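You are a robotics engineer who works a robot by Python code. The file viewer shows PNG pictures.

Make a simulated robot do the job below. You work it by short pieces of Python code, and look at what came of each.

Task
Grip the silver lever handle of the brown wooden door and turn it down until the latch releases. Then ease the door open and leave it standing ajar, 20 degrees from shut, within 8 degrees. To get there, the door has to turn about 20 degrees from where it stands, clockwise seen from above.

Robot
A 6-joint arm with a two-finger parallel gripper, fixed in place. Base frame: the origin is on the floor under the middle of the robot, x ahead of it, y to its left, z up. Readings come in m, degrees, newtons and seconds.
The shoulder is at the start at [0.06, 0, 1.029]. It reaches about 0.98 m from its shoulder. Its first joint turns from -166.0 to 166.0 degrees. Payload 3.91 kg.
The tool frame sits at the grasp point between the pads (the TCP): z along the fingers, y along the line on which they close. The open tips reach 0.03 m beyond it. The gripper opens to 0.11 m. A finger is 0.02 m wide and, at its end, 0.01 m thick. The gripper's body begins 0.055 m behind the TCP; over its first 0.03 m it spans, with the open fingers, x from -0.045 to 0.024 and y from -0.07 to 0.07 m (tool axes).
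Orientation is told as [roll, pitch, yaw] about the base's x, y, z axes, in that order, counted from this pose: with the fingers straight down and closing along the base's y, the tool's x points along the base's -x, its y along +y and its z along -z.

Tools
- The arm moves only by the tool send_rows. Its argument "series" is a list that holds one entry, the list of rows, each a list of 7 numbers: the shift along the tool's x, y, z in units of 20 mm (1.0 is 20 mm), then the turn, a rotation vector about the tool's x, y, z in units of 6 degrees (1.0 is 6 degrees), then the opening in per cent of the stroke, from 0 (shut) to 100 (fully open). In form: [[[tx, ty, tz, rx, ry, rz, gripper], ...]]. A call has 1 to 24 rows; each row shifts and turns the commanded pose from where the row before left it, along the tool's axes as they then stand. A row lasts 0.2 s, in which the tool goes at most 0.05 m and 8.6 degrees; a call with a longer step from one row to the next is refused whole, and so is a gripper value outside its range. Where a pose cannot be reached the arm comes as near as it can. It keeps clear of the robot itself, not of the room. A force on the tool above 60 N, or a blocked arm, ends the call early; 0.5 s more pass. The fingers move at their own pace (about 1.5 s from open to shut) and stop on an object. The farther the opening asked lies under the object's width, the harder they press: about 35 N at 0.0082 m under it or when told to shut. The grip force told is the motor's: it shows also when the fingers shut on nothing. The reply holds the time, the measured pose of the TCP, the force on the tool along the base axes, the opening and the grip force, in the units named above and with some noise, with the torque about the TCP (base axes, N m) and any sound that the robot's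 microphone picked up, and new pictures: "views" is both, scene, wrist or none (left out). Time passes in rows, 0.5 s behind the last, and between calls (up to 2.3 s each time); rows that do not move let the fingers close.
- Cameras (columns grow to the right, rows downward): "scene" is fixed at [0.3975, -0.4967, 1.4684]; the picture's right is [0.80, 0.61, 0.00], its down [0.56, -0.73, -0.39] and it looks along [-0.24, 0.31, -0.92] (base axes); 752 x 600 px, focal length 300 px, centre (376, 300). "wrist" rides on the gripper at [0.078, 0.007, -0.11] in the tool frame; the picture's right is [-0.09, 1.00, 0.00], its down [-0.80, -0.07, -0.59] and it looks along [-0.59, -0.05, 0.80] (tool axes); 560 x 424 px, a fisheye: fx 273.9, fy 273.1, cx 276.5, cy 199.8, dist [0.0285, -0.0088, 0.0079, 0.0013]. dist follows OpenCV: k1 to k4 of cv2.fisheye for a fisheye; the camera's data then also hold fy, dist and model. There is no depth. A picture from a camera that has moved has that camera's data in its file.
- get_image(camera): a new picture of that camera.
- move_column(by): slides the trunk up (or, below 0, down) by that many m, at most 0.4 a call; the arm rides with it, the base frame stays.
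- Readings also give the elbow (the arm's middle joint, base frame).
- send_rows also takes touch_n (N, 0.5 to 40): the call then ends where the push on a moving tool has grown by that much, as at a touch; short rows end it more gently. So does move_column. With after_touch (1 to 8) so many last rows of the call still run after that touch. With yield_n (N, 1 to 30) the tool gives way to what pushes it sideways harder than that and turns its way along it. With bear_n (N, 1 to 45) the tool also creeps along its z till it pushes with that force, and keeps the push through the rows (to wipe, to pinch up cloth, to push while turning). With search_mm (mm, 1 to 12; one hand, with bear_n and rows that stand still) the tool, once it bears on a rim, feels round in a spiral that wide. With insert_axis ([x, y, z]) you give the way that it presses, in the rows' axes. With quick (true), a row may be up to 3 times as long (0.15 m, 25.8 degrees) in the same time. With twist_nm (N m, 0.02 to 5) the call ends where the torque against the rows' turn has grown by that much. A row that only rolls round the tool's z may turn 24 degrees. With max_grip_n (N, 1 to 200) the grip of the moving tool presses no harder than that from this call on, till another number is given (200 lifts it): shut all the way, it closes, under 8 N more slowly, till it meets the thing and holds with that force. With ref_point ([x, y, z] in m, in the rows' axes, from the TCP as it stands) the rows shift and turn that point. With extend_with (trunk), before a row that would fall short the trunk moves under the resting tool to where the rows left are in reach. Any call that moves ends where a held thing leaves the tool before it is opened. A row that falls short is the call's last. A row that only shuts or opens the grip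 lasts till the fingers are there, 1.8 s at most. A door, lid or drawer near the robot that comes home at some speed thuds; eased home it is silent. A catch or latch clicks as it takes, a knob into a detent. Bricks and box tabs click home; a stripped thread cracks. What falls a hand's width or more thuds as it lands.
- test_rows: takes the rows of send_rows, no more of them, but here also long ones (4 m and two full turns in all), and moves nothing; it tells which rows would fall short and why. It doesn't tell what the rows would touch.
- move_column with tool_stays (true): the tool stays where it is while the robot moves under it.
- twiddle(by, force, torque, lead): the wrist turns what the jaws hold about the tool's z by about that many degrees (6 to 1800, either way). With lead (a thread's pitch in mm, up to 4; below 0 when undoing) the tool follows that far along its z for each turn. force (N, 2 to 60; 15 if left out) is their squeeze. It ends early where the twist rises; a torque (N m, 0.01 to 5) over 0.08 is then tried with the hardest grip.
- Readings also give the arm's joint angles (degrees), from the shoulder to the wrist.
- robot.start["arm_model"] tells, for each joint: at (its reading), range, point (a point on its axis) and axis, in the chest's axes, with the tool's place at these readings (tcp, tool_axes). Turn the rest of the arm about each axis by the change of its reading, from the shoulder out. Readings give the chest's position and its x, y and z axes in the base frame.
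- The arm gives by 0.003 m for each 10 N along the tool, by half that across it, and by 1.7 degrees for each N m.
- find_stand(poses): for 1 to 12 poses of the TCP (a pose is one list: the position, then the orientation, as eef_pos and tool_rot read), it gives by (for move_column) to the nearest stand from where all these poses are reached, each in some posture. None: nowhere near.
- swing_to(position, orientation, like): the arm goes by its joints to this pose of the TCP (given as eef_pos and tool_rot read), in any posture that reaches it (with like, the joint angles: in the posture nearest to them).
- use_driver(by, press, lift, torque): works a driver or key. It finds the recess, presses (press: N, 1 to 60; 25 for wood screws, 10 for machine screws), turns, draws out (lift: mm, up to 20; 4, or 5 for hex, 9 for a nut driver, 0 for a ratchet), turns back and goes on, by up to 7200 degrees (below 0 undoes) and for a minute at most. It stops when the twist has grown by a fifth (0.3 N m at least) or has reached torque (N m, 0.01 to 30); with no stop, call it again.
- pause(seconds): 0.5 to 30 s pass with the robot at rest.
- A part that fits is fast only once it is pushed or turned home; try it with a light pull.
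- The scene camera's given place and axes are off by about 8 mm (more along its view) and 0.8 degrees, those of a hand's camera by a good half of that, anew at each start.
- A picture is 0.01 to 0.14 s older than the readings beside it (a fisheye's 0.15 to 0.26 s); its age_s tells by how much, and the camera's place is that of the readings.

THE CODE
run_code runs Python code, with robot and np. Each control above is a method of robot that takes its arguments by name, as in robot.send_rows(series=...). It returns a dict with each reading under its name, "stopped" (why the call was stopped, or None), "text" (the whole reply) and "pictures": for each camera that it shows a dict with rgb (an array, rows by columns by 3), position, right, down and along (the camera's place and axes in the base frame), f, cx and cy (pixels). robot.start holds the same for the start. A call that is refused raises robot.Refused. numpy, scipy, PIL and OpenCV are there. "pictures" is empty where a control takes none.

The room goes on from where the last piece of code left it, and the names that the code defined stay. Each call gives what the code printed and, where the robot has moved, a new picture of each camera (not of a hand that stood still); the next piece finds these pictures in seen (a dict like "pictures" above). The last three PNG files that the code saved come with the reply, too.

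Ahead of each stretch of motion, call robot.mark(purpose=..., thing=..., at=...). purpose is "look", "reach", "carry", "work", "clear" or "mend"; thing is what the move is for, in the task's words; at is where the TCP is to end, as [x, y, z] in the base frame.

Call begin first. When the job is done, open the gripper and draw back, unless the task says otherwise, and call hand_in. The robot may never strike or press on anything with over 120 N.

Request:
begin()

```text
The code runs in /workdir/runs/start0.
clock: 0.0
eef_pos: [0.2621, -0.41, 1.1755]
tool_rot: [0.0, 0.0, 0.0]
wrist_force: [-0.9, 0.0, 0.8]
torque: [0.0, -0.03, 0.01]
gripper_width: 0.11
finger_force: 0.1
joint angles: [63.9, 7.1, 0.0, 95.0, 0.0, 77.9, -63.9]
elbow: [0.0979, -0.0769, 1.4235]
trunk travel left (down, up): [-0.454, 0.156]
chest position: [0.0, 0.0002, 1.0287]
chest axes: [[1.0, 0.0005, 0.0], [-0.0005, 1.0, 0.0], [0.0, 0.0, 1.0]]
at 0 s; pictures: scene, wrist
```

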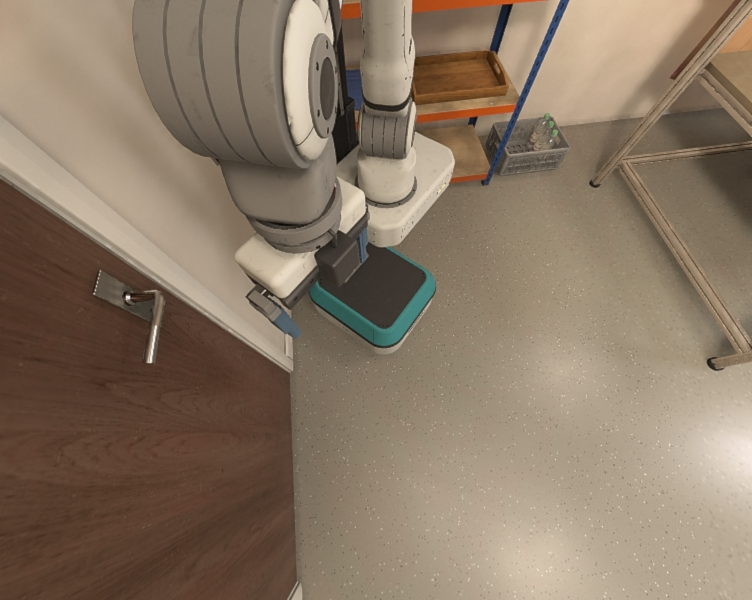

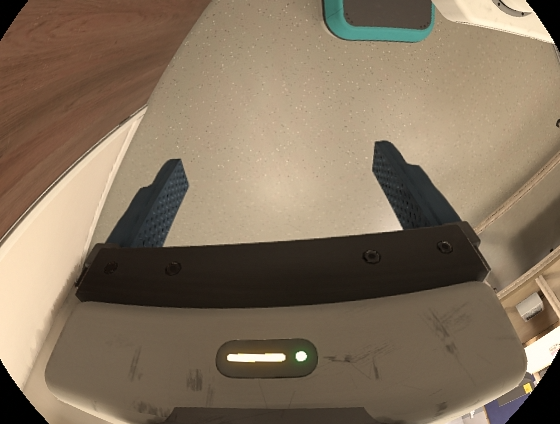

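```python
import numpy as np, cv2
from PIL import Image
s=robot.start
print(s.keys())
for k,v in s.items():
    if k!='pictures': print(k,v)
for k,p in s['pictures'].items():
    print(k,{a:b for a,b in p.items() if a!='rgb'})
sc=s['pictures']['scene']; wr=s['pictures']['wrist']
Image.fromarray(sc['rgb']).resize((1504,1200),Image.LANCZOS).save('sc.png')
Image.fromarray(sc['rgb'][240:390,60:210]).resize((1050,1050),Image.BICUBIC).save('h.png')
Image.fromarray(wr['rgb']).resize((1120,848),Image.LANCZOS).save('w.png')
```

```text
dict_keys(['stopped', 'text', 'clock', 'eef_pos', 'tool_rot', 'wrist_force', 'torque', 'gripper_width', 'finger_force', 'joint angles', 'elbow', 'trunk travel left (down, up)', 'chest position', 'chest axes', 'pictures', 'arm_model'])
stopped None
text clock: 0.0
eef_pos: [0.2621, -0.41, 1.1755]
tool_rot: [0.0, 0.0, 0.0]
wrist_force: [-0.9, 0.0, 0.8]
torque: [0.0, -0.03, 0.01]
gripper_width: 0.11
finger_force: 0.1
joint angles: [63.9, 7.1, 0.0, 95.0, 0.0, 77.9, -63.9]
elbow: [0.0979, -0.0769, 1.4235]
trunk travel left (down, up): [-0.454, 0.156]
chest position: [0.0, 0.0002, 1.0287]
chest axes: [[1.0, 0.0005, 0.0], [-0.0005, 1.0, 0.0], [0.0, 0.0, 1.0]]
clock 0.0
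eef_pos [0.2621, -0.41, 1.1755]
tool_rot [0.0, 0.0, 0.0]
wrist_force [-0.9, 0.0, 0.8]
torque [0.0, -0.03, 0.01]
gripper_width 0.11
finger_force 0.1
joint angles [63.9, 7.1, 0.0, 95.0, 0.0, 77.9, -63.9]
elbow [0.0979, -0.0769, 1.4235]
trunk travel left (down, up) [-0.454, 0.156]
chest position [0.0, 0.0002, 1.0287]
chest axes [[1.0, 0.0005, 0.0], [-0.0005, 1.0, 0.0], [0.0, 0.0, 1.0]]
arm_model {'at': [63.92, 7.11, 0.0, 94.99, -0.01, 77.9, -63.94], 'range': [[-164.0, 164.0], [-84.0, 118.0], [0.0, 0.0], [2.0, 147.0], [-164.0, 164.0], [-115.0, 115.0], [-172.0, 172.0]], 'point': [[0.06, 0.0, -0.1598], [0.06, 0.0, 0.0002], [0.0665, -0.0133, 0.1192], [0.0982, -0.0781, 0.3924], [0.1526, -0.1892, 0.4045], [0.2608, -0.4102, 0.3518], [0.2608, -0.4102, 0.2818]], 'axis': [[0.0, 0.0, -1.0], [0.8982, 0.4396, 0.0], [0.0, 0.0, 0.0], [0.8982, 0.4396, 0.0], [0.4299, -0.8782, -0.2096], [0.8982, 0.4397, -0.0001], [-0.0001, 0.0, -1.0]], 'slides': [False, False, False, False, False, False, False], 'tcp': [0.2608, -0.4102, 0.1468], 'tool_axes': [[-1.0, -0.0004, 0.0001], [-0.0004, 1.0, 0.0], [-0.0001, 0.0, -1.0]]}
scene {'position': array([ 0.3975, -0.4967,  1.4684]), 'right': array([0.796 , 0.6052, 0.    ]), 'down': array([ 0.5562, -0.7316, -0.3941]), 'along': array([-0.2386,  0.3138, -0.919 ]), 'f': 300.2, 'cx': 376.0, 'cy': 300.0, 'age_s': 0.027}
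wrist {'position': array([ 0.1844, -0.4018,  1.2854]), 'right': array([0.0877, 0.9962, 0.0018]), 'down': array([ 0.8005, -0.0715,  0.595 ]), 'along': array([ 0.5928, -0.0507, -0.8037]), 'f': 273.9, 'cx': 276.5, 'cy': 199.8, 'fy': 273.1, 'dist': array([ 0.0285, -0.0088,  0.0079,  0.0013]), 'model': 'fisheye', 'age_s': 0.229}
at 0 s; pictures: sc.png, h.png, w.png
```

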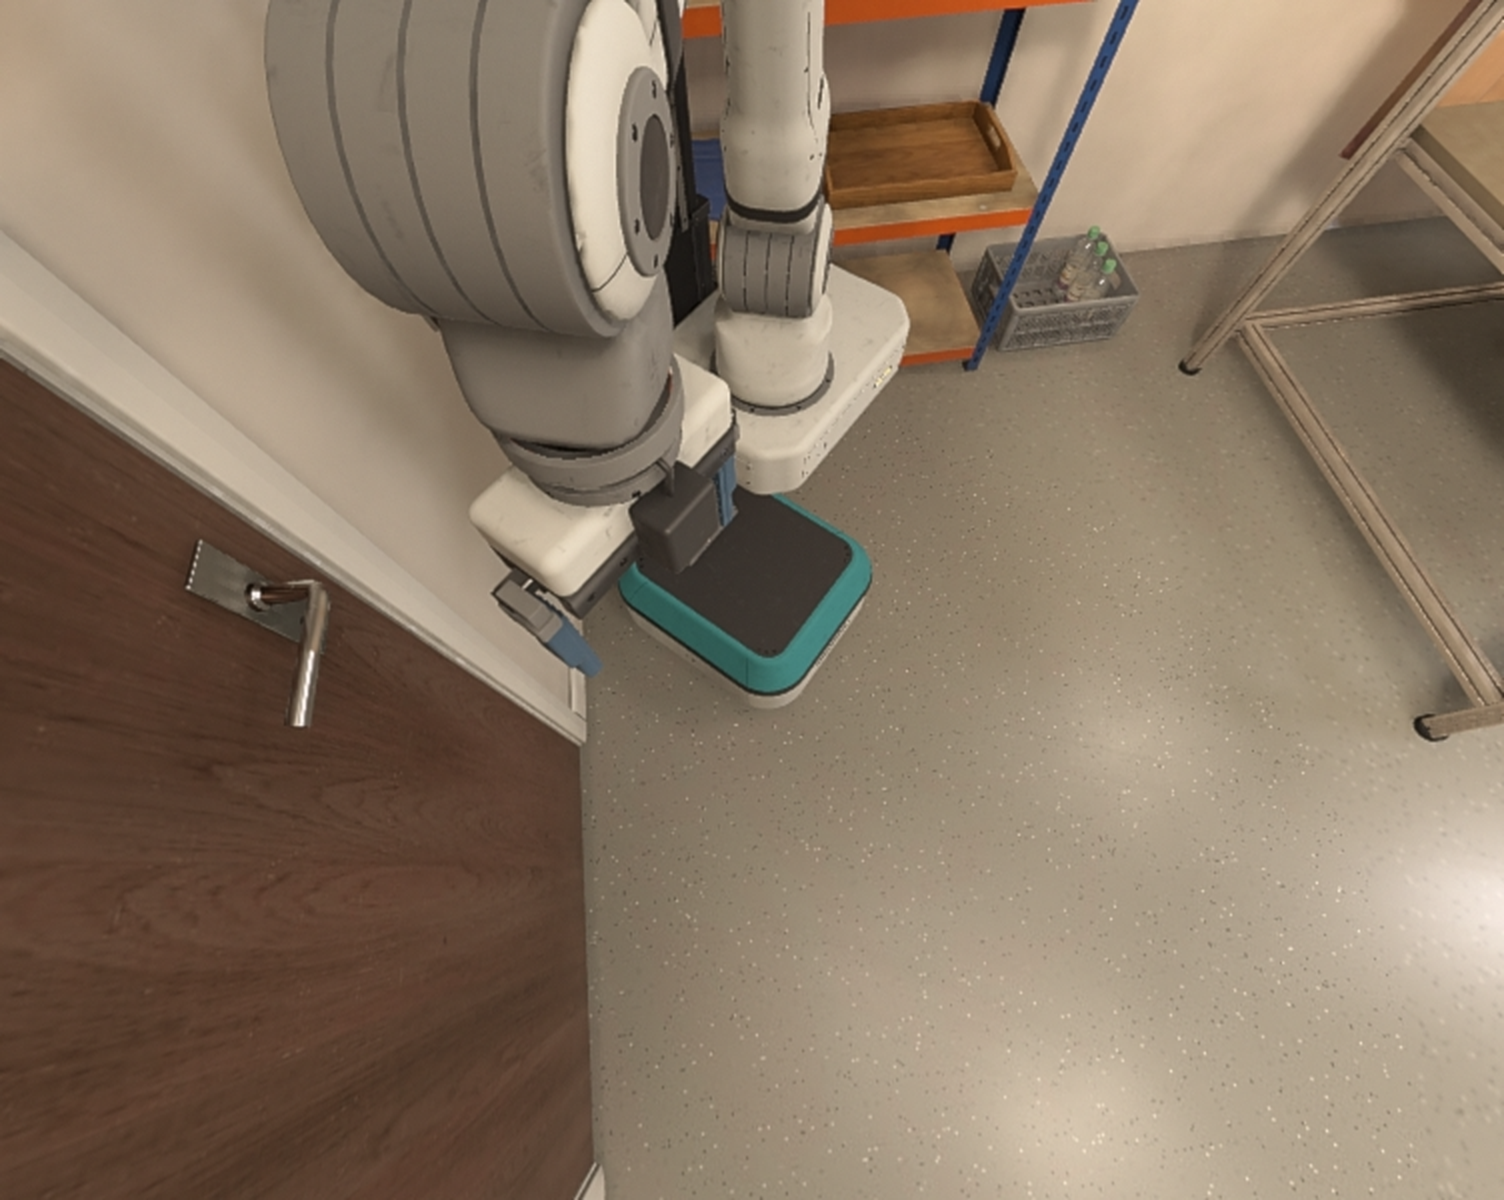

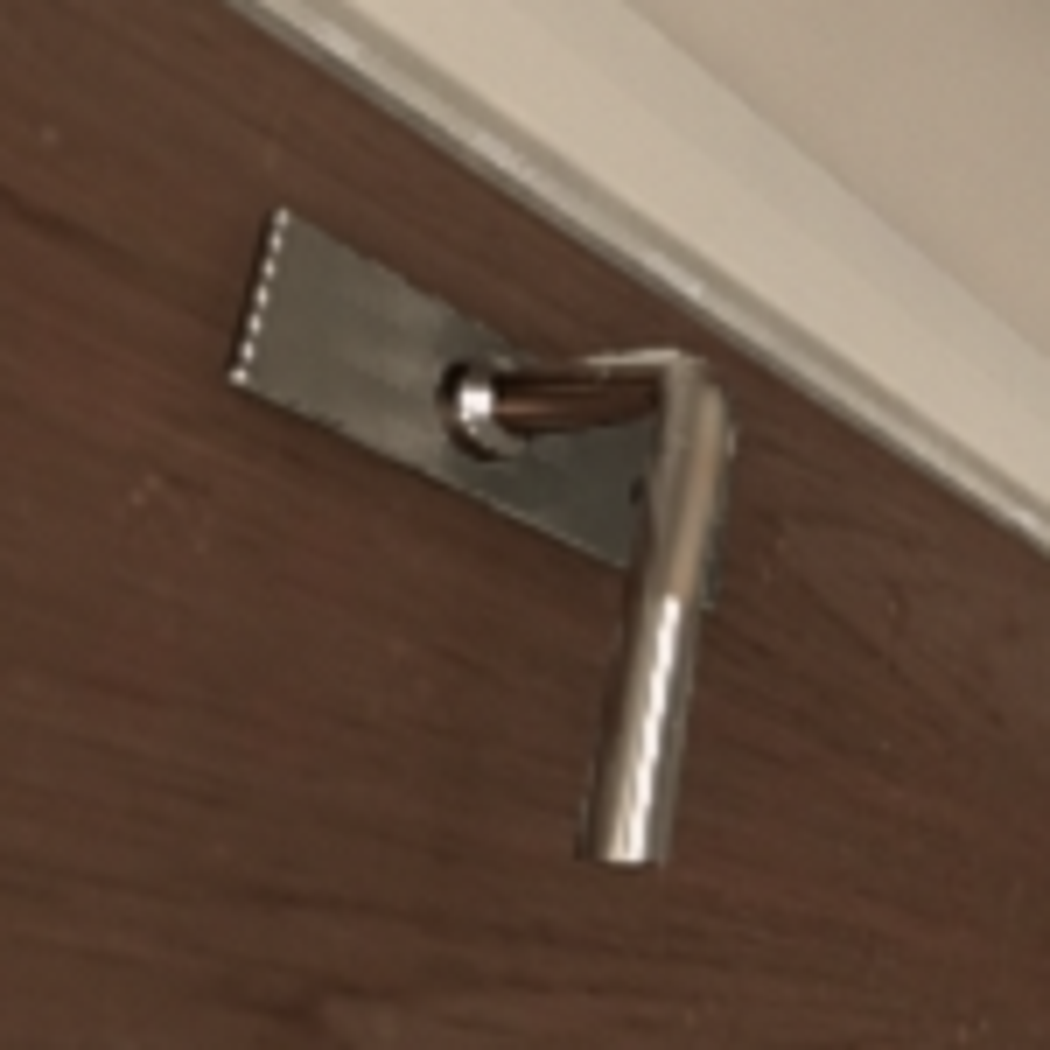

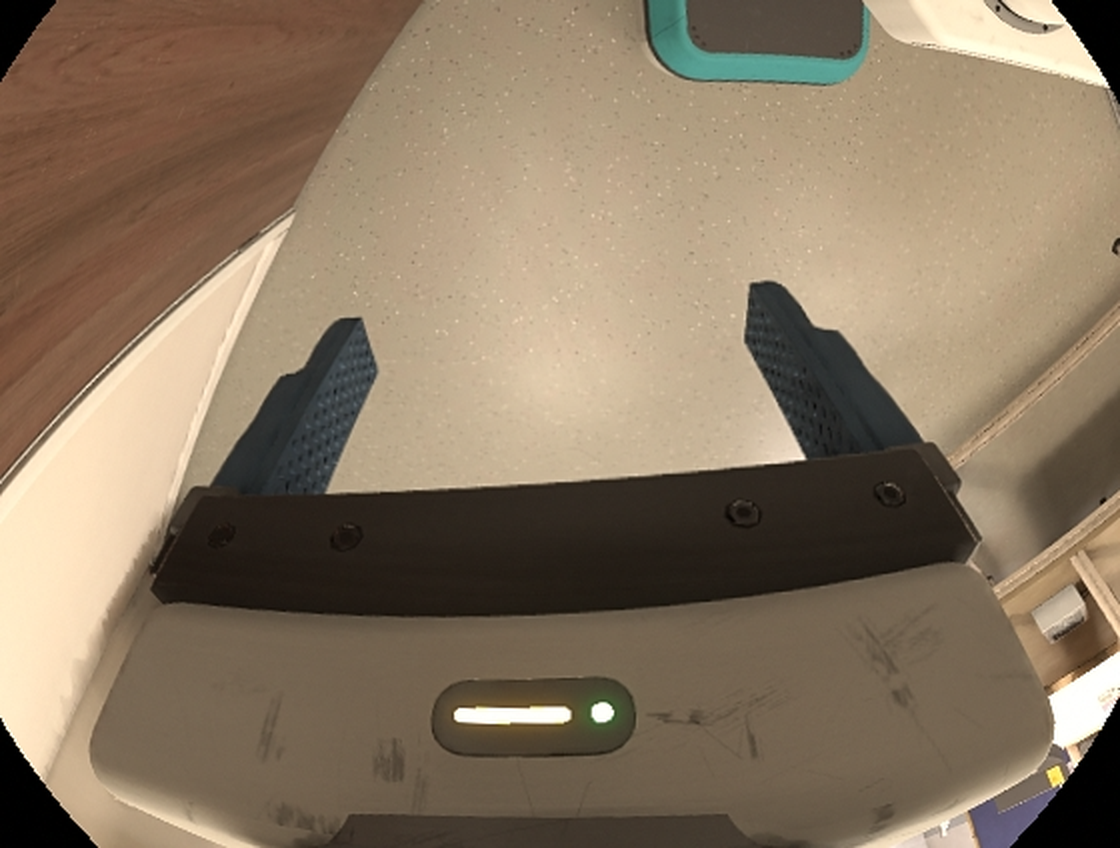

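```python
from scipy.spatial.transform import Rotation as Rot
np.set_printoptions(precision=4,suppress=True)
def ray(p,u,v):
    if p.get('model')=='fisheye':
        K=np.array([[p['f'],0,p['cx']],[0,p['fy'],p['cy']],[0,0,1]])
        x=(u-p['cx'])/p['f']; y=(v-p['cy'])/p['fy']; td=np.hypot(x,y); t=td
        k=p['dist']
        for i in range(30): t=td/(1+k[0]*t**2+k[1]*t**4+k[2]*t**6+k[3]*t**8)
        d=np.array([x/td*np.sin(t),y/td*np.sin(t),np.cos(t)])
    else:
        d=np.array([(u-p['cx'])/p['f'],(v-p['cy'])/p['f'],1])
    w=d[0]*np.array(p['right'])+d[1]*np.array(p['down'])+d[2]*np.array(p['along'])
    return np.array(p['position']),w/np.linalg.norm(w)
def proj(p,X):
    d=np.array(X)-np.array(p['position']); c=np.array([d@p['right'],d@p['down'],d@p['along']])
    if p.get('model')=='fisheye':
        r=np.hypot(c[0],c[1]); t=np.arctan2(r,c[2]); k=p['dist']
        td=t*(1+k[0]*t**2+k[1]*t**4+k[2]*t**6+k[3]*t**8)
        return np.array([p['cx']+p['f']*td*c[0]/r,p['cy']+p['fy']*td*c[1]/r])
    return np.array([p['cx']+p['f']*c[0]/c[2],p['cy']+p['f']*c[1]/c[2]])
def onz(p,u,v,z=0):
    o,d=ray(p,u,v); return o+d*(z-o[2])/d[2]
for uv in [(290,373),(291,420),(293,480),(296,540),(298,582)]:
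    print(uv,onz(sc,*uv,0.008))
for uv in [(147,104),(160,77),(185,36),(212,1)]:
    print(uv,onz(wr,*uv,0.008))
def crop(p,u0,v0,u1,v1,k,name):
    im=Image.fromarray(p['rgb'][v0:v1,u0:u1]).resize(((u1-u0)*k,(v1-v0)*k),Image.BICUBIC); im.save(name)
crop(sc,240,300,340,400,10,'a.png'); crop(sc,260,540,330,600,14,'b.png'); crop(wr,90,60,190,160,10,'c.png')
```

```text
(290, 373) [-0.0794 -0.5506  0.008 ]
(291, 420) [ 0.0697 -0.7002  0.008 ]
(293, 480) [ 0.2393 -0.8661  0.008 ]
(296, 540) [ 0.3903 -1.0084  0.008 ]
(298, 582) [ 0.4848 -1.0979  0.008 ]
(147, 104) [ 0.469  -1.0791  0.008 ]
(160, 77) [ 0.3474 -0.9729  0.008 ]
(185, 36) [ 0.179  -0.8101  0.008 ]
(212, 1) [ 0.0433 -0.6645  0.008 ]
at 0 s; pictures: a.png, b.png, c.png
```

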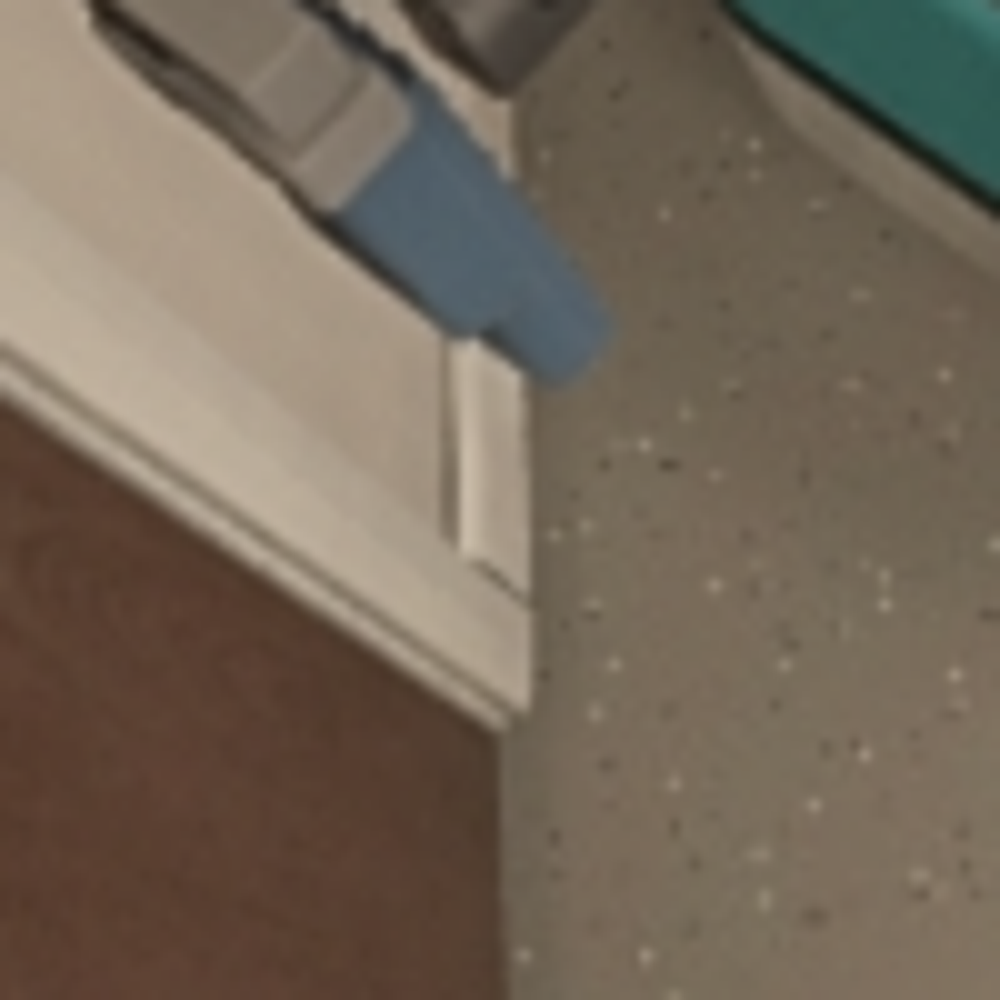

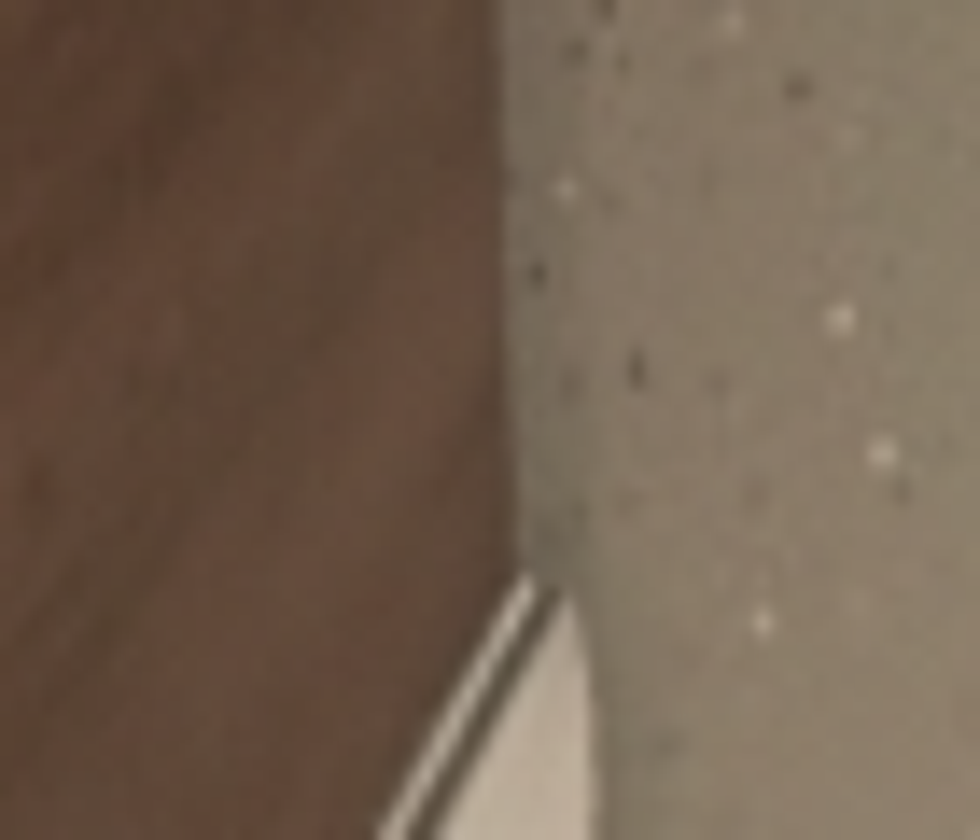

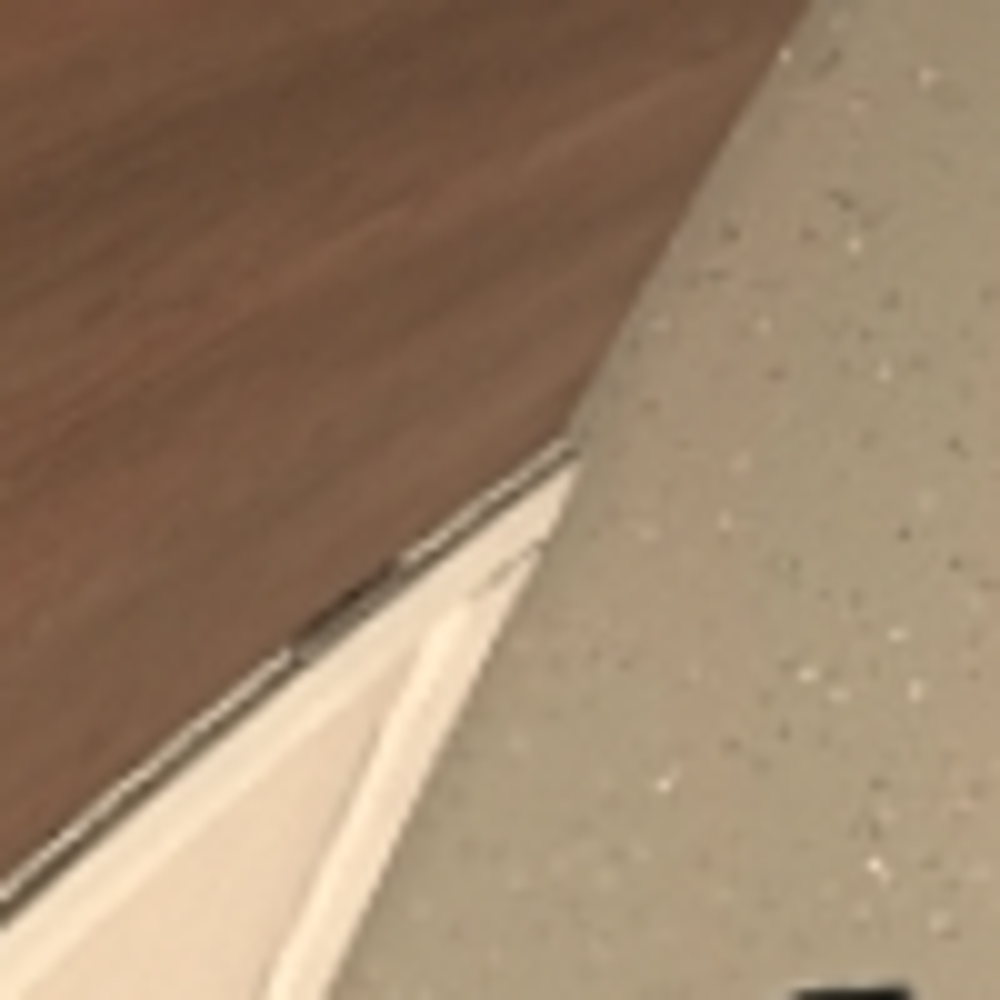

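```python
g=sc['rgb'].astype(float)
pts=[]
for v in range(378,578,4):
    row=g[v-1:v+2,280:310,1].mean(0); d=np.diff(row); i=np.argmax(d)
    w=d[max(i-2,0):i+3].clip(0); u=280+0.5+(np.arange(max(i-2,0),i+3)*w).sum()/w.sum()
    pts.append(onz(sc,u,v,0.008))
pts=np.array(pts); c=pts.mean(0); U,S,Vt=np.linalg.svd(pts-c); a=Vt[0]*np.sign(Vt[0][0]); print(c,a,np.degrees(np.arctan2(a[1],a[0])),S)
g=wr['rgb'].astype(float); pw=[]
for v in range(3,100,3):
    u0=int(np.interp(v,[1,36,77,104],[212,185,160,147]))
    row=g[v,u0-8:u0+9,1]; d=np.diff(row); i=np.argmax(d)
    w=d[max(i-2,0):i+3].clip(0); u=u0-8+0.5+(np.arange(max(i-2,0),max(i-2,0)+len(w))*w).sum()/w.sum()
    pw.append(onz(wr,u,v,0.008))
pw=np.array(pw); c2=pw.mean(0); U,S,Vt=np.linalg.svd(pw-c2); a2=Vt[0]*np.sign(Vt[0][0]); print(c2,a2,np.degrees(np.arctan2(a2[1],a2[0])),S)
n=np.array([-a[1],a[0],0]); print('n',n,'offs',c@n,c2@n)
def onpl(p,u,v,n,off):
    o,d=ray(p,u,v); return o+d*(off-o@n)/(d@n)
def hp(x,y): return (60+(x+.5)/7-.5,240+(y+.5)/7-.5)
for off in (c@n,c2@n):
    print('off',off)
    for nm,xy,h in [('plate tl',(283,210),.004),('plate tr',(238,380),.004),('root',(480,410),.006),('elbow',(695,385),.055),('tip',(628,860),.055),('elbow',(695,385),.06),('elbow',(695,385),.05)]:
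        X=onpl(sc,*hp(*xy),n,off+h); print(nm,X,X@a)
    print('edge',[onpl(sc,u,v,n,off)@a for u,v in [(290,373),hp(230,5),hp(1045,555),(297,581)]])
```

```text
[ 0.2186 -0.8456  0.008 ] [ 0.7156 -0.6985 -0.    ] -44.304359147795076 [1.5323 0.0051 0.    ]
[ 0.2425 -0.8674  0.008 ] [ 0.7145 -0.6996 -0.    ] -44.398128696863246 [0.9394 0.004  0.    ]
n [0.6985 0.7156 0.    ] offs -0.45247051519592263 -0.45130196346074225
off -0.45247051519592263
plate tl [-0.0568 -0.5712  1.0795] 0.358339099443003
plate tr [-0.0281 -0.5992  1.0802] 0.3984133087536939
root [-0.0399 -0.5849  1.0226] 0.379976761115615
elbow [-0.0048 -0.5507  1.0234] 0.38124137125686836
tip [ 0.0748 -0.6284  1.0222] 0.49239198265907375
elbow [ 0.0015 -0.5499  1.0304] 0.38515427783023615
elbow [-0.0111 -0.5516  1.0165] 0.37732846468350056
edge [np.float64(0.3253683139084345), np.float64(0.31847193596442264), np.float64(0.32148969188858295), np.float64(1.112580312274148)]
off -0.45130196346074225
plate tl [-0.0554 -0.571   1.0807] 0.3591999611647884
plate tr [-0.0268 -0.5989  1.0815] 0.3991478295192221
root [-0.0385 -0.5846  1.024 ] 0.3807737065348486
elbow [-0.0033 -0.5505  1.0251] 0.3821558580100499
tip [ 0.0759 -0.6279  1.0239] 0.49290013875335
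elbow [ 0.003  -0.5497  1.032 ] 0.38606876458341777
elbow [-0.0096 -0.5514  1.0181] 0.37824295143668213
edge [np.float64(0.32632282101314236), np.float64(0.3194479529779719), np.float64(0.32245629647500573), np.float64(1.1110794930523096)]
at 0 s; pictures: none, as the robot has not moved
```

```python
R0=np.diag([-1.,1,-1]); Z=np.array([0,0,1.])
def Rof(rpy): return Rot.from_euler('xyz',rpy,degrees=True).as_matrix()@R0
def rpyof(R): return Rot.from_matrix(R@R0.T).as_euler('xyz',degrees=True)
def pose(r): return np.array(r['eef_pos']),Rof(r['tool_rot'])
def rows_for(p,R,targets):
    rows=[]
    for (q,Q,gr) in targets:
        t=R.T@(q-p)/0.02; w=Rot.from_matrix(R.T@Q).as_rotvec(degrees=True)/6
        rows.append([float(x) for x in (*t,*w,gr)]); p,R=q,Q
    return rows
def rot(ax,deg): return Rot.from_rotvec(np.array(ax)*np.radians(deg)).as_matrix()
def ease(N): return (1-np.cos(np.pi*np.arange(1,N+1)/N))/2
off=-0.452
piv=0.380*a+(off+0.055)*n+1.023*Z
G=piv+0.078*a
RA=np.column_stack([-a,-Z,-n]); print(np.linalg.det(RA),rpyof(RA),G)
p0,Rs=pose(s)
pre=G+0.09*n
w=Rot.from_matrix(RA@Rs.T).as_rotvec()
ctrl=pre+0.07*n
T=[((1-t)**2*p0+2*t*(1-t)*ctrl+t*t*pre,Rot.from_rotvec(w*t).as_matrix()@Rs,100-40*t) for t in ease(19)]
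rows1=rows_for(p0,Rs,T)
print(np.abs(np.linalg.norm(np.array(rows1)[:,3:6],axis=1)).max()*6)
print(robot.test_rows(series=[rows1])['text'])
H=1.115*a+(off+0.008)*n
TT=[(pre,RA,60),(G,RA,60)]
# lever down: a turns toward -Z
axl=np.cross(a,-Z); print('axl',axl)
for d in (15,30,45): TT.append((piv+rot(axl,d)@(G-piv),rot(axl,d)@RA,60))
def door(p,R,d): Q=rot(Z,-d); return H+Q@(p-H),Q@R
TT.append((*door(TT[-1][0],TT[-1][1],4),60))
for d in (8,14,20): TT.append((*door(G,RA,d),60))
TT.append((*door(G+0.1*n,RA,20),60))
print([t[0] for t in TT])
print(robot.test_rows(series=[rows_for(p0,Rs,TT)])['text'])
am=s['arm_model']
def fk(q):
    p=np.array(am['tcp']); R=np.array(am['tool_axes']).T
    for i in reversed(range(7)):
        ax=np.array(am['axis'][i])
        if np.linalg.norm(ax)<.5: continue
        Q=rot(ax,q[i]-am['at'][i]); o=np.array(am['point'][i]); p=o+Q@(p-o); R=Q@R
    return p+np.array([0,0,1.0287]),R
from scipy.optimize import least_squares
def ik(p,R,q0):
    def f(q):
        pp,RR=fk(q); return np.r_[(pp-p)*100,Rot.from_matrix(RR@R.T).as_rotvec()*30,1e-4*(q-q0)]
    return least_squares(f,q0).x
q=np.array(am['at'])
for t in T[::3]+TT:
    q=ik(t[0],t[1],q); print(q.round(1))
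print('base corners',[onz(sc,u,v,0.2) for u,v in [(385,348),(310,290),(436,282)]])
```

```text
0.9999999999999999 [-90.       0.     -44.3044] [ 0.0505 -0.604   1.023 ]
8.107146715840702
every row is in reach
axl [ 0.6985  0.7156 -0.    ]
[array([ 0.1133, -0.5396,  1.023 ]), array([ 0.0505, -0.604 ,  1.023 ]), array([ 0.0486, -0.6022,  1.0028]), array([ 0.043 , -0.5967,  0.984 ]), array([ 0.0341, -0.5881,  0.9678]), array([ 0.0707, -0.5576,  0.9678]), array([ 0.1233, -0.5479,  1.023 ]), array([ 0.1826, -0.5128,  1.023 ]), array([ 0.2453, -0.4841,  1.023 ]), array([ 0.3354, -0.4408,  1.023 ])]
every row is in reach
[ 63.8   7.    0.   95.4  -0.5  77.1 -63.4]
[ 63.7   5.6   0.  102.   -8.1  66.4 -57.1]
[ 62.8   5.2  -0.  113.4 -30.   48.8 -34.8]
[ 61.7  10.4  -0.  123.  -72.1  44.1  12.6]
[ 61.6  20.9  -0.  126.  -99.1  60.5  48.2]
[  62.8   29.9   -0.   123.8 -106.3   76.4   62.7]
[  63.4   33.1   -0.   122.1 -107.5   82.1   66.5]
[  63.4   33.1   -0.   122.1 -107.5   82.1   66.5]
[  73.7   36.1   -0.   115.3 -116.3   76.4   64.6]
[  73.9   38.4   -0.   115.6 -117.    77.5   52. ]
[  74.3   40.3   -0.   116.6 -118.    78.7   39.7]
[  75.1   41.7   -0.   118.2 -119.3   79.9   27.6]
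[  68.8   41.4   -0.   119.1 -109.4   83.3   26.6]
[ 61.9  36.3  -0.  114.8 -98.4  85.4  61.5]
[ 53.8  38.3  -0.  110.3 -86.1  92.4  58.7]
[ 46.9  41.9  -0.  102.5 -75.7 100.   55.6]
[ 37.4  45.6  -0.   94.3 -68.8 106.9  53.1]
base corners [array([ 0.235, -0.219,  0.2  ]), array([-0.2076, -0.2095,  0.2   ]), array([0.2376, 0.1813, 0.2   ])]
at 0 s; pictures: scene, wrist
```

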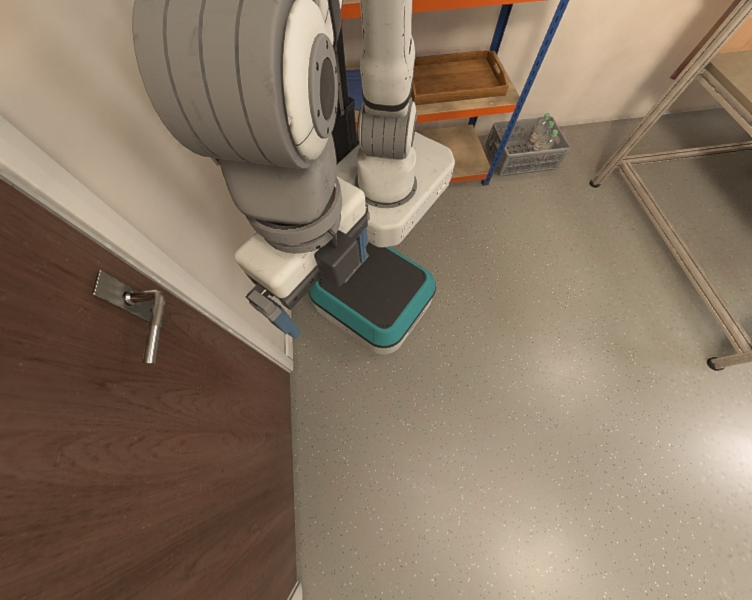

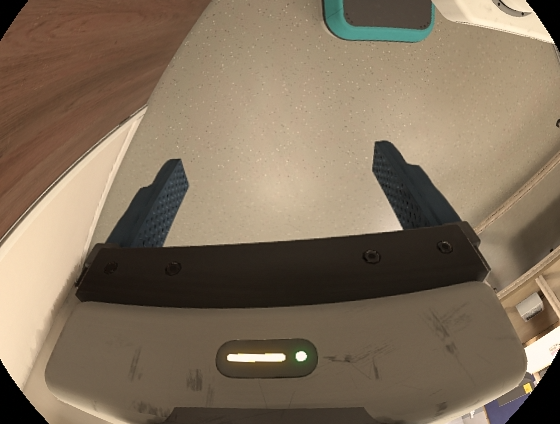

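```python
robot.mark(purpose="reach",thing="silver lever handle",at=[float(x) for x in G])
r=robot.send_rows(series=[rows1]); print(r['text']); print(pre,rpyof(RA))
```

```text
clock: 4.3
eef_pos: [0.1126, -0.5401, 1.022]
tool_rot: [-89.7, 0.2, -44.4]
wrist_force: [-0.6, 0.0, -0.2]
torque: [0.01, -0.01, -0.03]
gripper_width: 0.0659
finger_force: 0.0
joint angles: [63.6, 33.0, 0.0, 122.1, -107.5, 81.9, 66.2]
elbow: [0.1702, -0.2221, 1.3426]
joints allow a turn about the tool's z of: [100.0, -230.0]
trunk travel left (down, up): [-0.454, 0.156]
chest position: [0.0, 0.0001, 1.0287]
chest axes: [[1.0, 0.0004, 0.0], [-0.0004, 1.0, 0.0001], [0.0, -0.0001, 1.0]]
[ 0.1133 -0.5396  1.023 ] [-90.       0.     -44.3044]
at 4 s; pictures: scene, wrist
```

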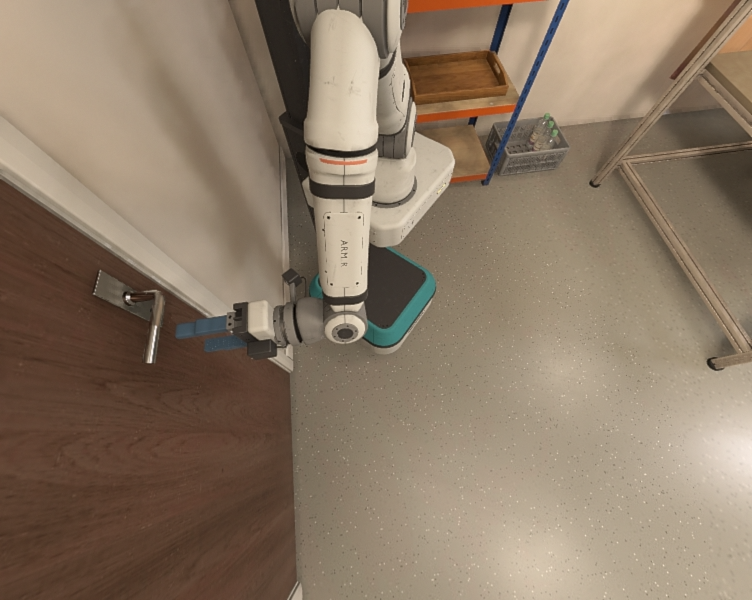

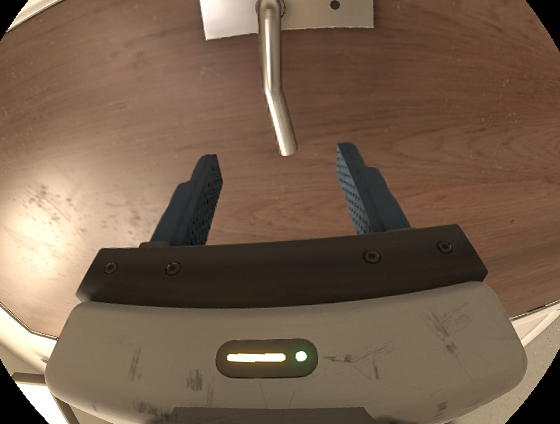

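```python
s1=seen['scene']; w1=seen['wrist']
print({k:v for k,v in w1.items() if k!='rgb'})
crop(w1,190,0,390,180,6,'a.png'); crop(s1,85,260,265,380,7,'b.png')
for nm,X in [('piv',piv),('G',G),('tip',piv+.112*a),('root',piv-0.05*n)]: print(nm,proj(w1,X),proj(s1,X))
```

```text
{'position': array([ 0.1338, -0.4062,  1.0174]), 'right': array([ 0.0625, -0.0581, -0.9964]), 'down': array([ 0.9883, -0.1362,  0.0699]), 'along': array([-0.1397, -0.989 ,  0.0489]), 'f': 273.9, 'cx': 276.5, 'cy': 199.8, 'fy': 273.1, 'dist': array([ 0.0285, -0.0088,  0.0079,  0.0013]), 'model': 'fisheye', 'age_s': 0.213}
piv [267.6891  26.1327] [159.453  293.9304]
G [277.4108 128.8953] [152.5915 339.9573]
tip [280.8181 166.6713] [149.3073 361.9885]
root [269.3276  25.8322] [127.613  298.0662]
at 4 s; pictures: a.png, b.png
```

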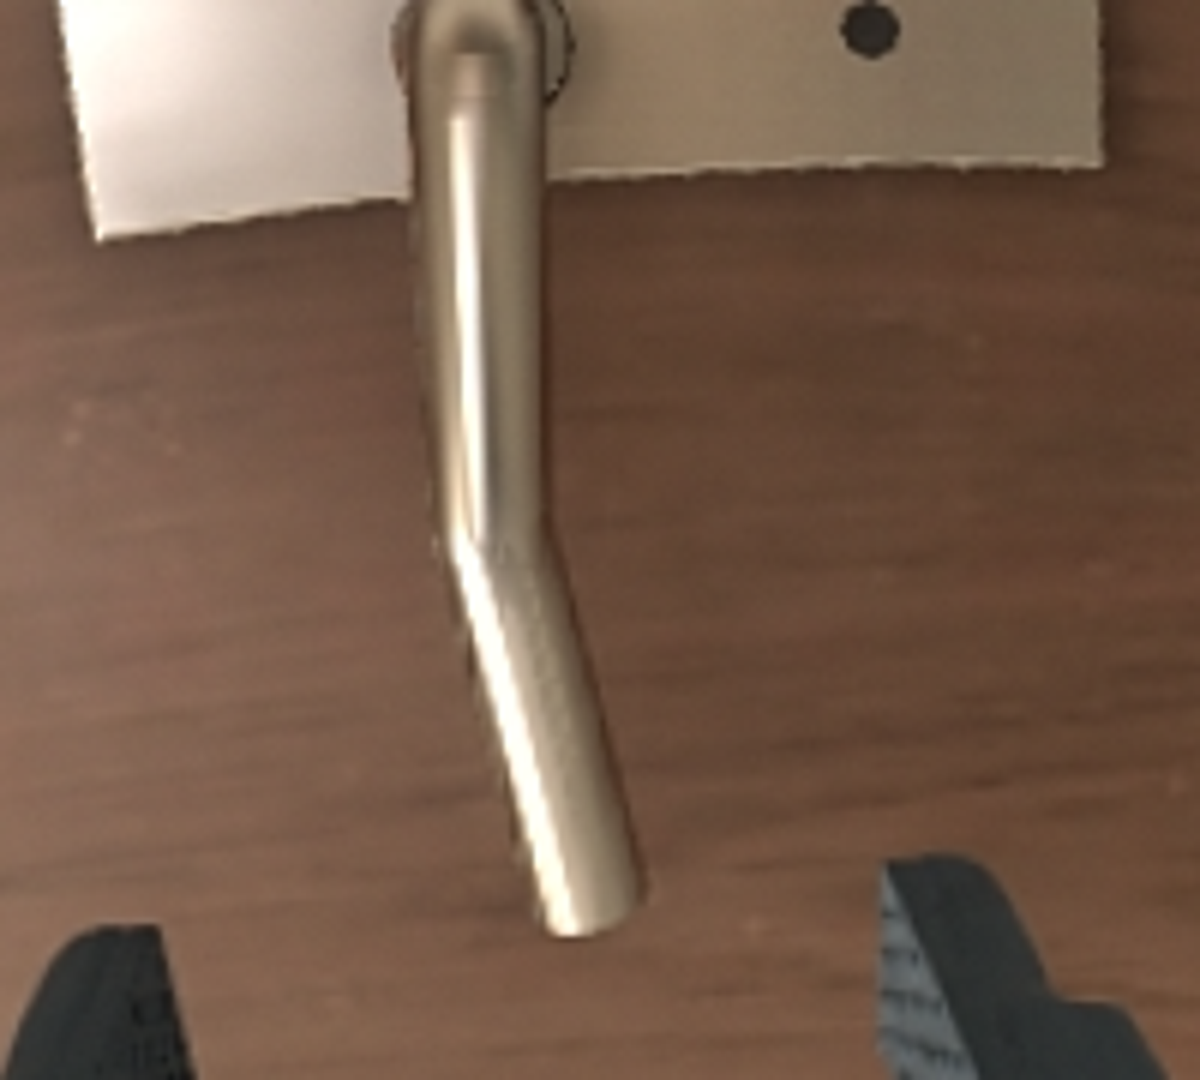

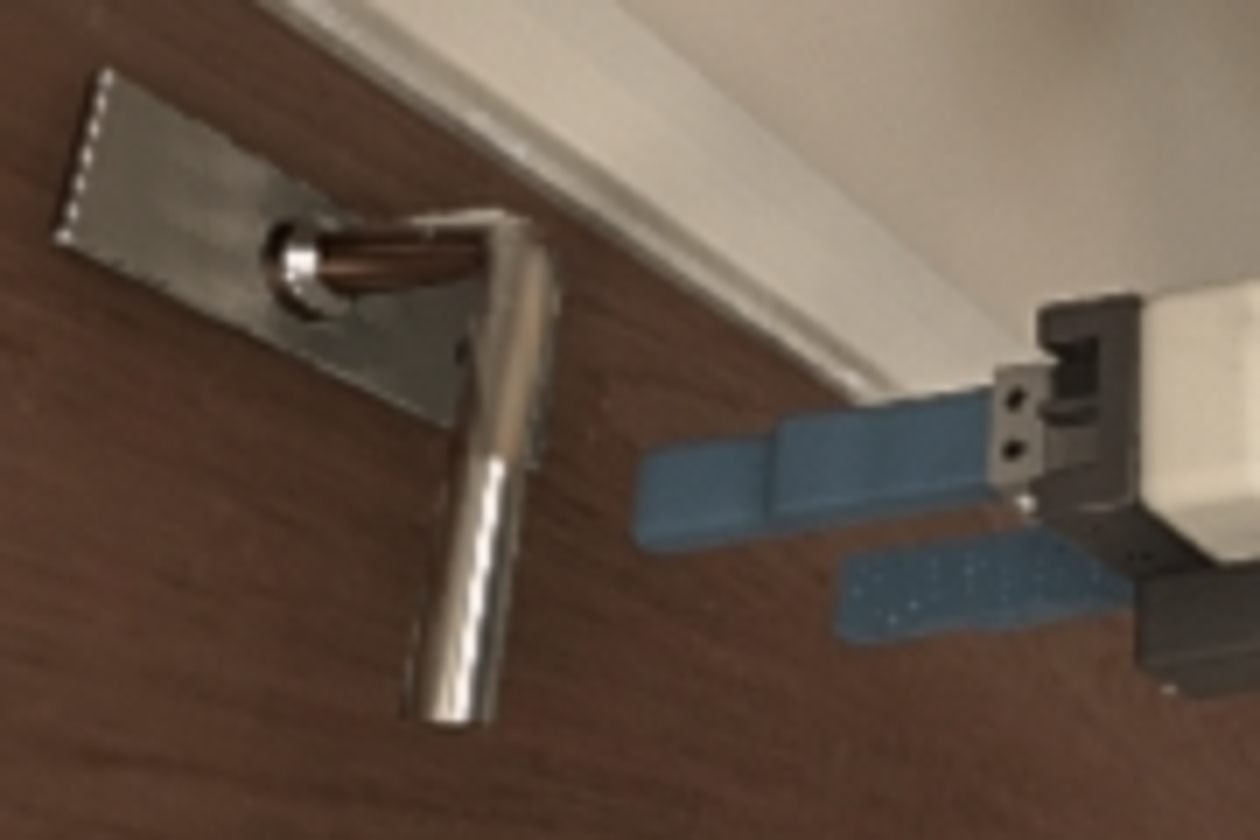

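```python
p1,R1=pose(r); hw=r['gripper_width']/2
def wc(x,y): return (190+(x+.5)/6-.5,(y+.5)/6-.5)
def scc(x,y): return (85+(x+.5)/7-.5,260+(y+.5)/7-.5)
def tow(uv): return ((uv[0]-190+.5)*6-.5,(uv[1]+.5)*6-.5)
def tos(uv): return ((uv[0]-85+.5)*7-.5,(uv[1]-260+.5)*7-.5)
for sy in (-1,1):
  for x in (.01,-.01):
    for y in (hw,hw+.01):
        X=p1+R1@np.array([x,sy*y,0.03]); print(sy,x,round(y,3),np.round(tow(proj(w1,X))),np.round(tos(proj(s1,X))))
def tri(rs):
    A=np.zeros((3,3));b=np.zeros(3)
    for o,d in rs: M=np.eye(3)-np.outer(d,d);A+=M;b+=M@o
    X=np.linalg.solve(A,b); return X,[np.linalg.norm(np.cross(X-o,d)) for o,d in rs]
def anz(X): return np.array([X@a,X@n,X[2]])
feat={'plate top':((98,240),(63,238)),'plate bot':((1103,166),(538,466)),'root':((484,40),(305,270)),'bend':((494,540),(488,460)),'tip':((590,905),(452,715))}
for k,(fw,fs) in feat.items():
    X,e=tri([ray(w1,*wc(*fw)),ray(s1,*scc(*fs))]); print(k,anz(X),np.round(e,4))
print('tcp',anz(p1))
crop(w1,140,120,420,260,5,'a.png')
```

```text
-1 0.01 0.033 [193. 934.] [671. 434.]
-1 0.01 0.043 [ 95. 944.] [642. 418.]
-1 -0.01 0.033 [ 231. 1105.] [661. 526.]
-1 -0.01 0.043 [ 138. 1113.] [630. 512.]
1 0.01 0.033 [878. 881.] [840. 524.]
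1 0.01 0.043 [980. 876.] [862. 536.]
1 -0.01 0.033 [ 873. 1059.] [833. 606.]
1 -0.01 0.043 [ 969. 1053.] [856. 617.]
plate top [ 0.3899 -0.4529  1.0777] [0.0056 0.0056]
plate bot [ 0.3885 -0.457   0.9258] [0.0058 0.0058]
root [ 0.3689 -0.4529  1.0175] [0.0072 0.0072]
bend [ 0.4302 -0.3999  1.0227] [0.0035 0.0035]
tip [ 0.4854 -0.4063  1.0142] [0.0036 0.0036]
tcp [ 0.4578 -0.3079  1.022 ]
at 4 s; pictures: a.png
```

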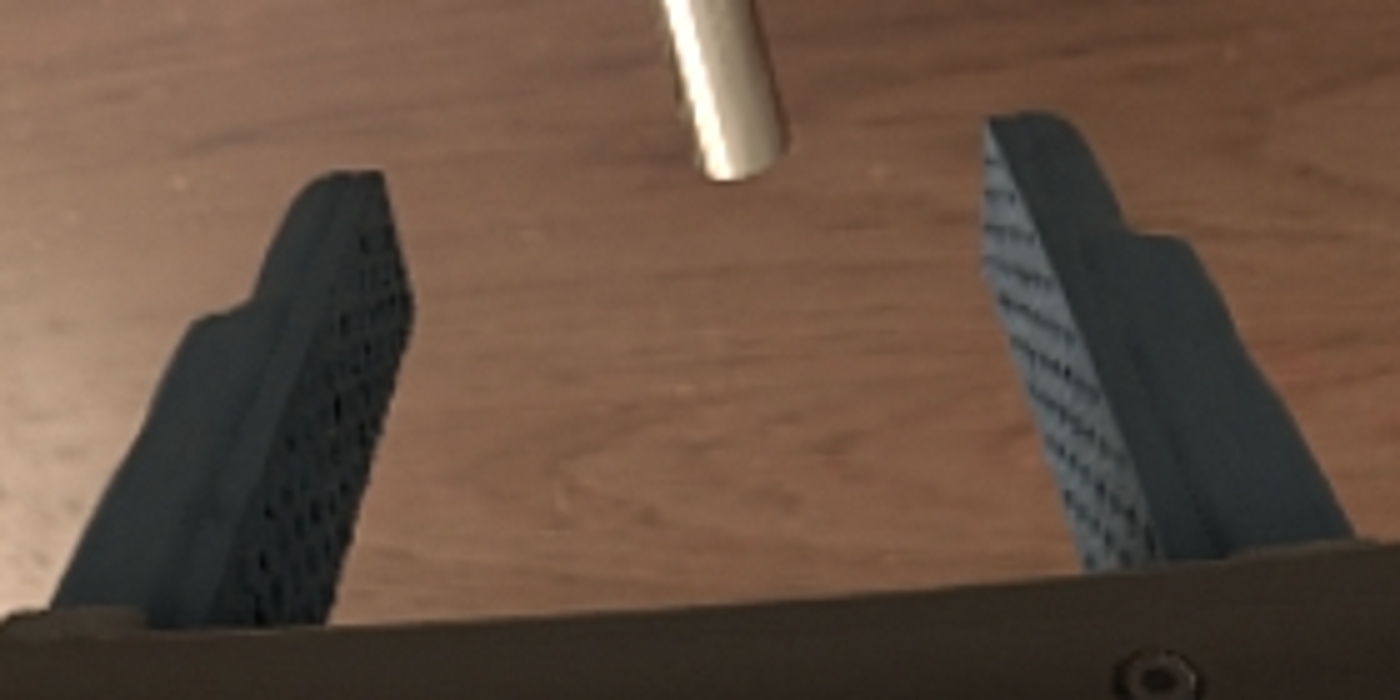

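```python
def adj(p,x):
    q=dict(p); Q=Rot.from_rotvec(np.radians(x[3:6])).as_matrix()
    q['position']=np.array(p['position'])+x[:3]
    for k in ('right','down','along'): q[k]=Q@np.array(p[k])
    return q
fw_obs=[((.01,-1,0),(160,928)),((.01,1,0),(885,862)),((-.01,-1,0),(198,1086)),((-.01,1,0),(876,1050))]
fs_obs=[((.01,-1,.01),(645,450)),((-.01,-1,.01),(634,538)),((.01,1,0),(842,556)),((-.01,1,0),(835,638))]
keys=list(feat)
X0=np.concatenate([tri([ray(w1,*wc(*feat[k][0])),ray(s1,*scc(*feat[k][1]))])[0] for k in keys])
def res(x):
    W=adj(w1,x[:6]);S_=adj(s1,x[6:12]);dg=x[12];o=[]
    for (xx,sy,dy),uv in fw_obs: o+=list((proj(W,p1+R1@np.array([xx,sy*(hw+dy+dg),.03]))-wc(*uv))/1.0)
    for (xx,sy,dy),uv in fs_obs: o+=list((proj(S_,p1+R1@np.array([xx,sy*(hw+dy+dg),.03]))-scc(*uv))/0.7)
    for i,k in enumerate(keys):
        X=x[13+3*i:16+3*i]; sg=1 if 'plate' in k else 2
        o+=list((proj(W,X)-wc(*feat[k][0]))/sg)+list((proj(S_,X)-scc(*feat[k][1]))/sg/0.7)
    o+=list(x[:3]/.003)+list(x[3:6]/.35)+list(x[6:9]/.006)+list(x[9:12]/.6)+[dg/.001]
    return np.array(o)
sol=least_squares(res,np.r_[np.zeros(13),X0],x_scale='jac'); x=sol.x; print(x[:13],sol.cost)
for i,k in enumerate(keys): print(k,anz(x[13+3*i:16+3*i]))
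W=adj(w1,x[:6]);S_=adj(s1,x[6:12]); xs_corr=x[6:12].copy()
for nn in (-0.400,-0.403):
  print([anz(onpl(W,*wc(*uv),n,nn)) for uv in [(476,45),(478,200),(485,380),(494,540),(540,720),(590,905),(411,200),(547,200)]])
print([anz(onz(S_,*scc(*uv),z)) for uv,z in [((520,250),1.022),((488,460),1.023),((452,715),1.016)]])
print([anz(onz(S_,*uv,0.008)) for uv in [(289.7,373),(296.7,581)]])
```

```text
[ 0.     -0.0035 -0.0011  0.0459 -0.0084  0.1604  0.0008 -0.      0.0045
  0.4681  0.3441 -0.2534  0.001 ] 6.7507425319432155
plate top [ 0.3881 -0.4539  1.0786]
plate bot [ 0.3867 -0.4532  0.9297]
root [ 0.3667 -0.4528  1.019 ]
bend [ 0.4284 -0.3986  1.0235]
tip [ 0.4826 -0.4045  1.015 ]
[array([ 0.3696, -0.4   ,  1.0197]), array([ 0.3879, -0.4   ,  1.0212]), array([ 0.4096, -0.4   ,  1.0224]), array([ 0.4295, -0.4   ,  1.0231]), array([ 0.4537, -0.4   ,  1.0195]), array([ 0.4808, -0.4   ,  1.0148]), array([ 0.3871, -0.4   ,  1.0288]), array([ 0.3886, -0.4   ,  1.0134])]
[array([ 0.3694, -0.403 ,  1.0198]), array([ 0.388 , -0.403 ,  1.0212]), array([ 0.41  , -0.403 ,  1.0225]), array([ 0.4303, -0.403 ,  1.0232]), array([ 0.4548, -0.403 ,  1.0195]), array([ 0.4823, -0.403 ,  1.0148]), array([ 0.3872, -0.403 ,  1.0289]), array([ 0.3887, -0.403 ,  1.0133])]
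[array([ 0.3727, -0.4006,  1.022 ]), array([ 0.4261, -0.3998,  1.023 ]), array([ 0.4822, -0.4042,  1.016 ])]
[array([ 0.3104, -0.4483,  0.008 ]), array([ 1.0941, -0.4507,  0.008 ])]
at 4 s; pictures: none, as the robot has not moved
```

```python
def P(aa,nn,z): return aa*a+nn*n+z*Z
piv=P(0.368,-0.403,1.0195); G=P(0.452,-0.403,1.0197); RG=rot(n,8.5)@RA
robot.mark(purpose="reach",thing="silver lever handle",at=[float(v) for v in G])
w=Rot.from_matrix(RG@R1.T).as_rotvec()
T=[(p1+(G-p1)*t,Rot.from_rotvec(w*t).as_matrix()@R1,60-22*t) for t in ease(7)]
T+=[(G,RG,0)]
r2=robot.send_rows(series=[rows_for(p1,R1,T)]); print(r2['text']); print(anz(np.array(r2['eef_pos'])),rpyof(RG))
```

```text
clock: 7.5
eef_pos: [0.0407, -0.6032, 1.0206]
tool_rot: [-90.1, 8.5, -44.1]
wrist_force: [-0.2, 1.4, 0.1]
torque: [-0.04, -0.03, 0.02]
gripper_width: 0.0155
finger_force: 35.2
joint angles: [74.9, 36.0, 0.0, 116.1, -117.8, 76.2, 57.0]
elbow: [0.1275, -0.2575, 1.3289]
joints allow a turn about the tool's z of: [110.0, -230.0]
trunk travel left (down, up): [-0.454, 0.156]
chest position: [0.0, -0.0001, 1.0287]
chest axes: [[1.0, 0.0003, 0.0], [-0.0003, 1.0, 0.0003], [0.0, -0.0003, 1.0]]
[ 0.4504 -0.4032  1.0206] [-90.       8.5    -44.3044]
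at 8 s; pictures: scene, wrist
```

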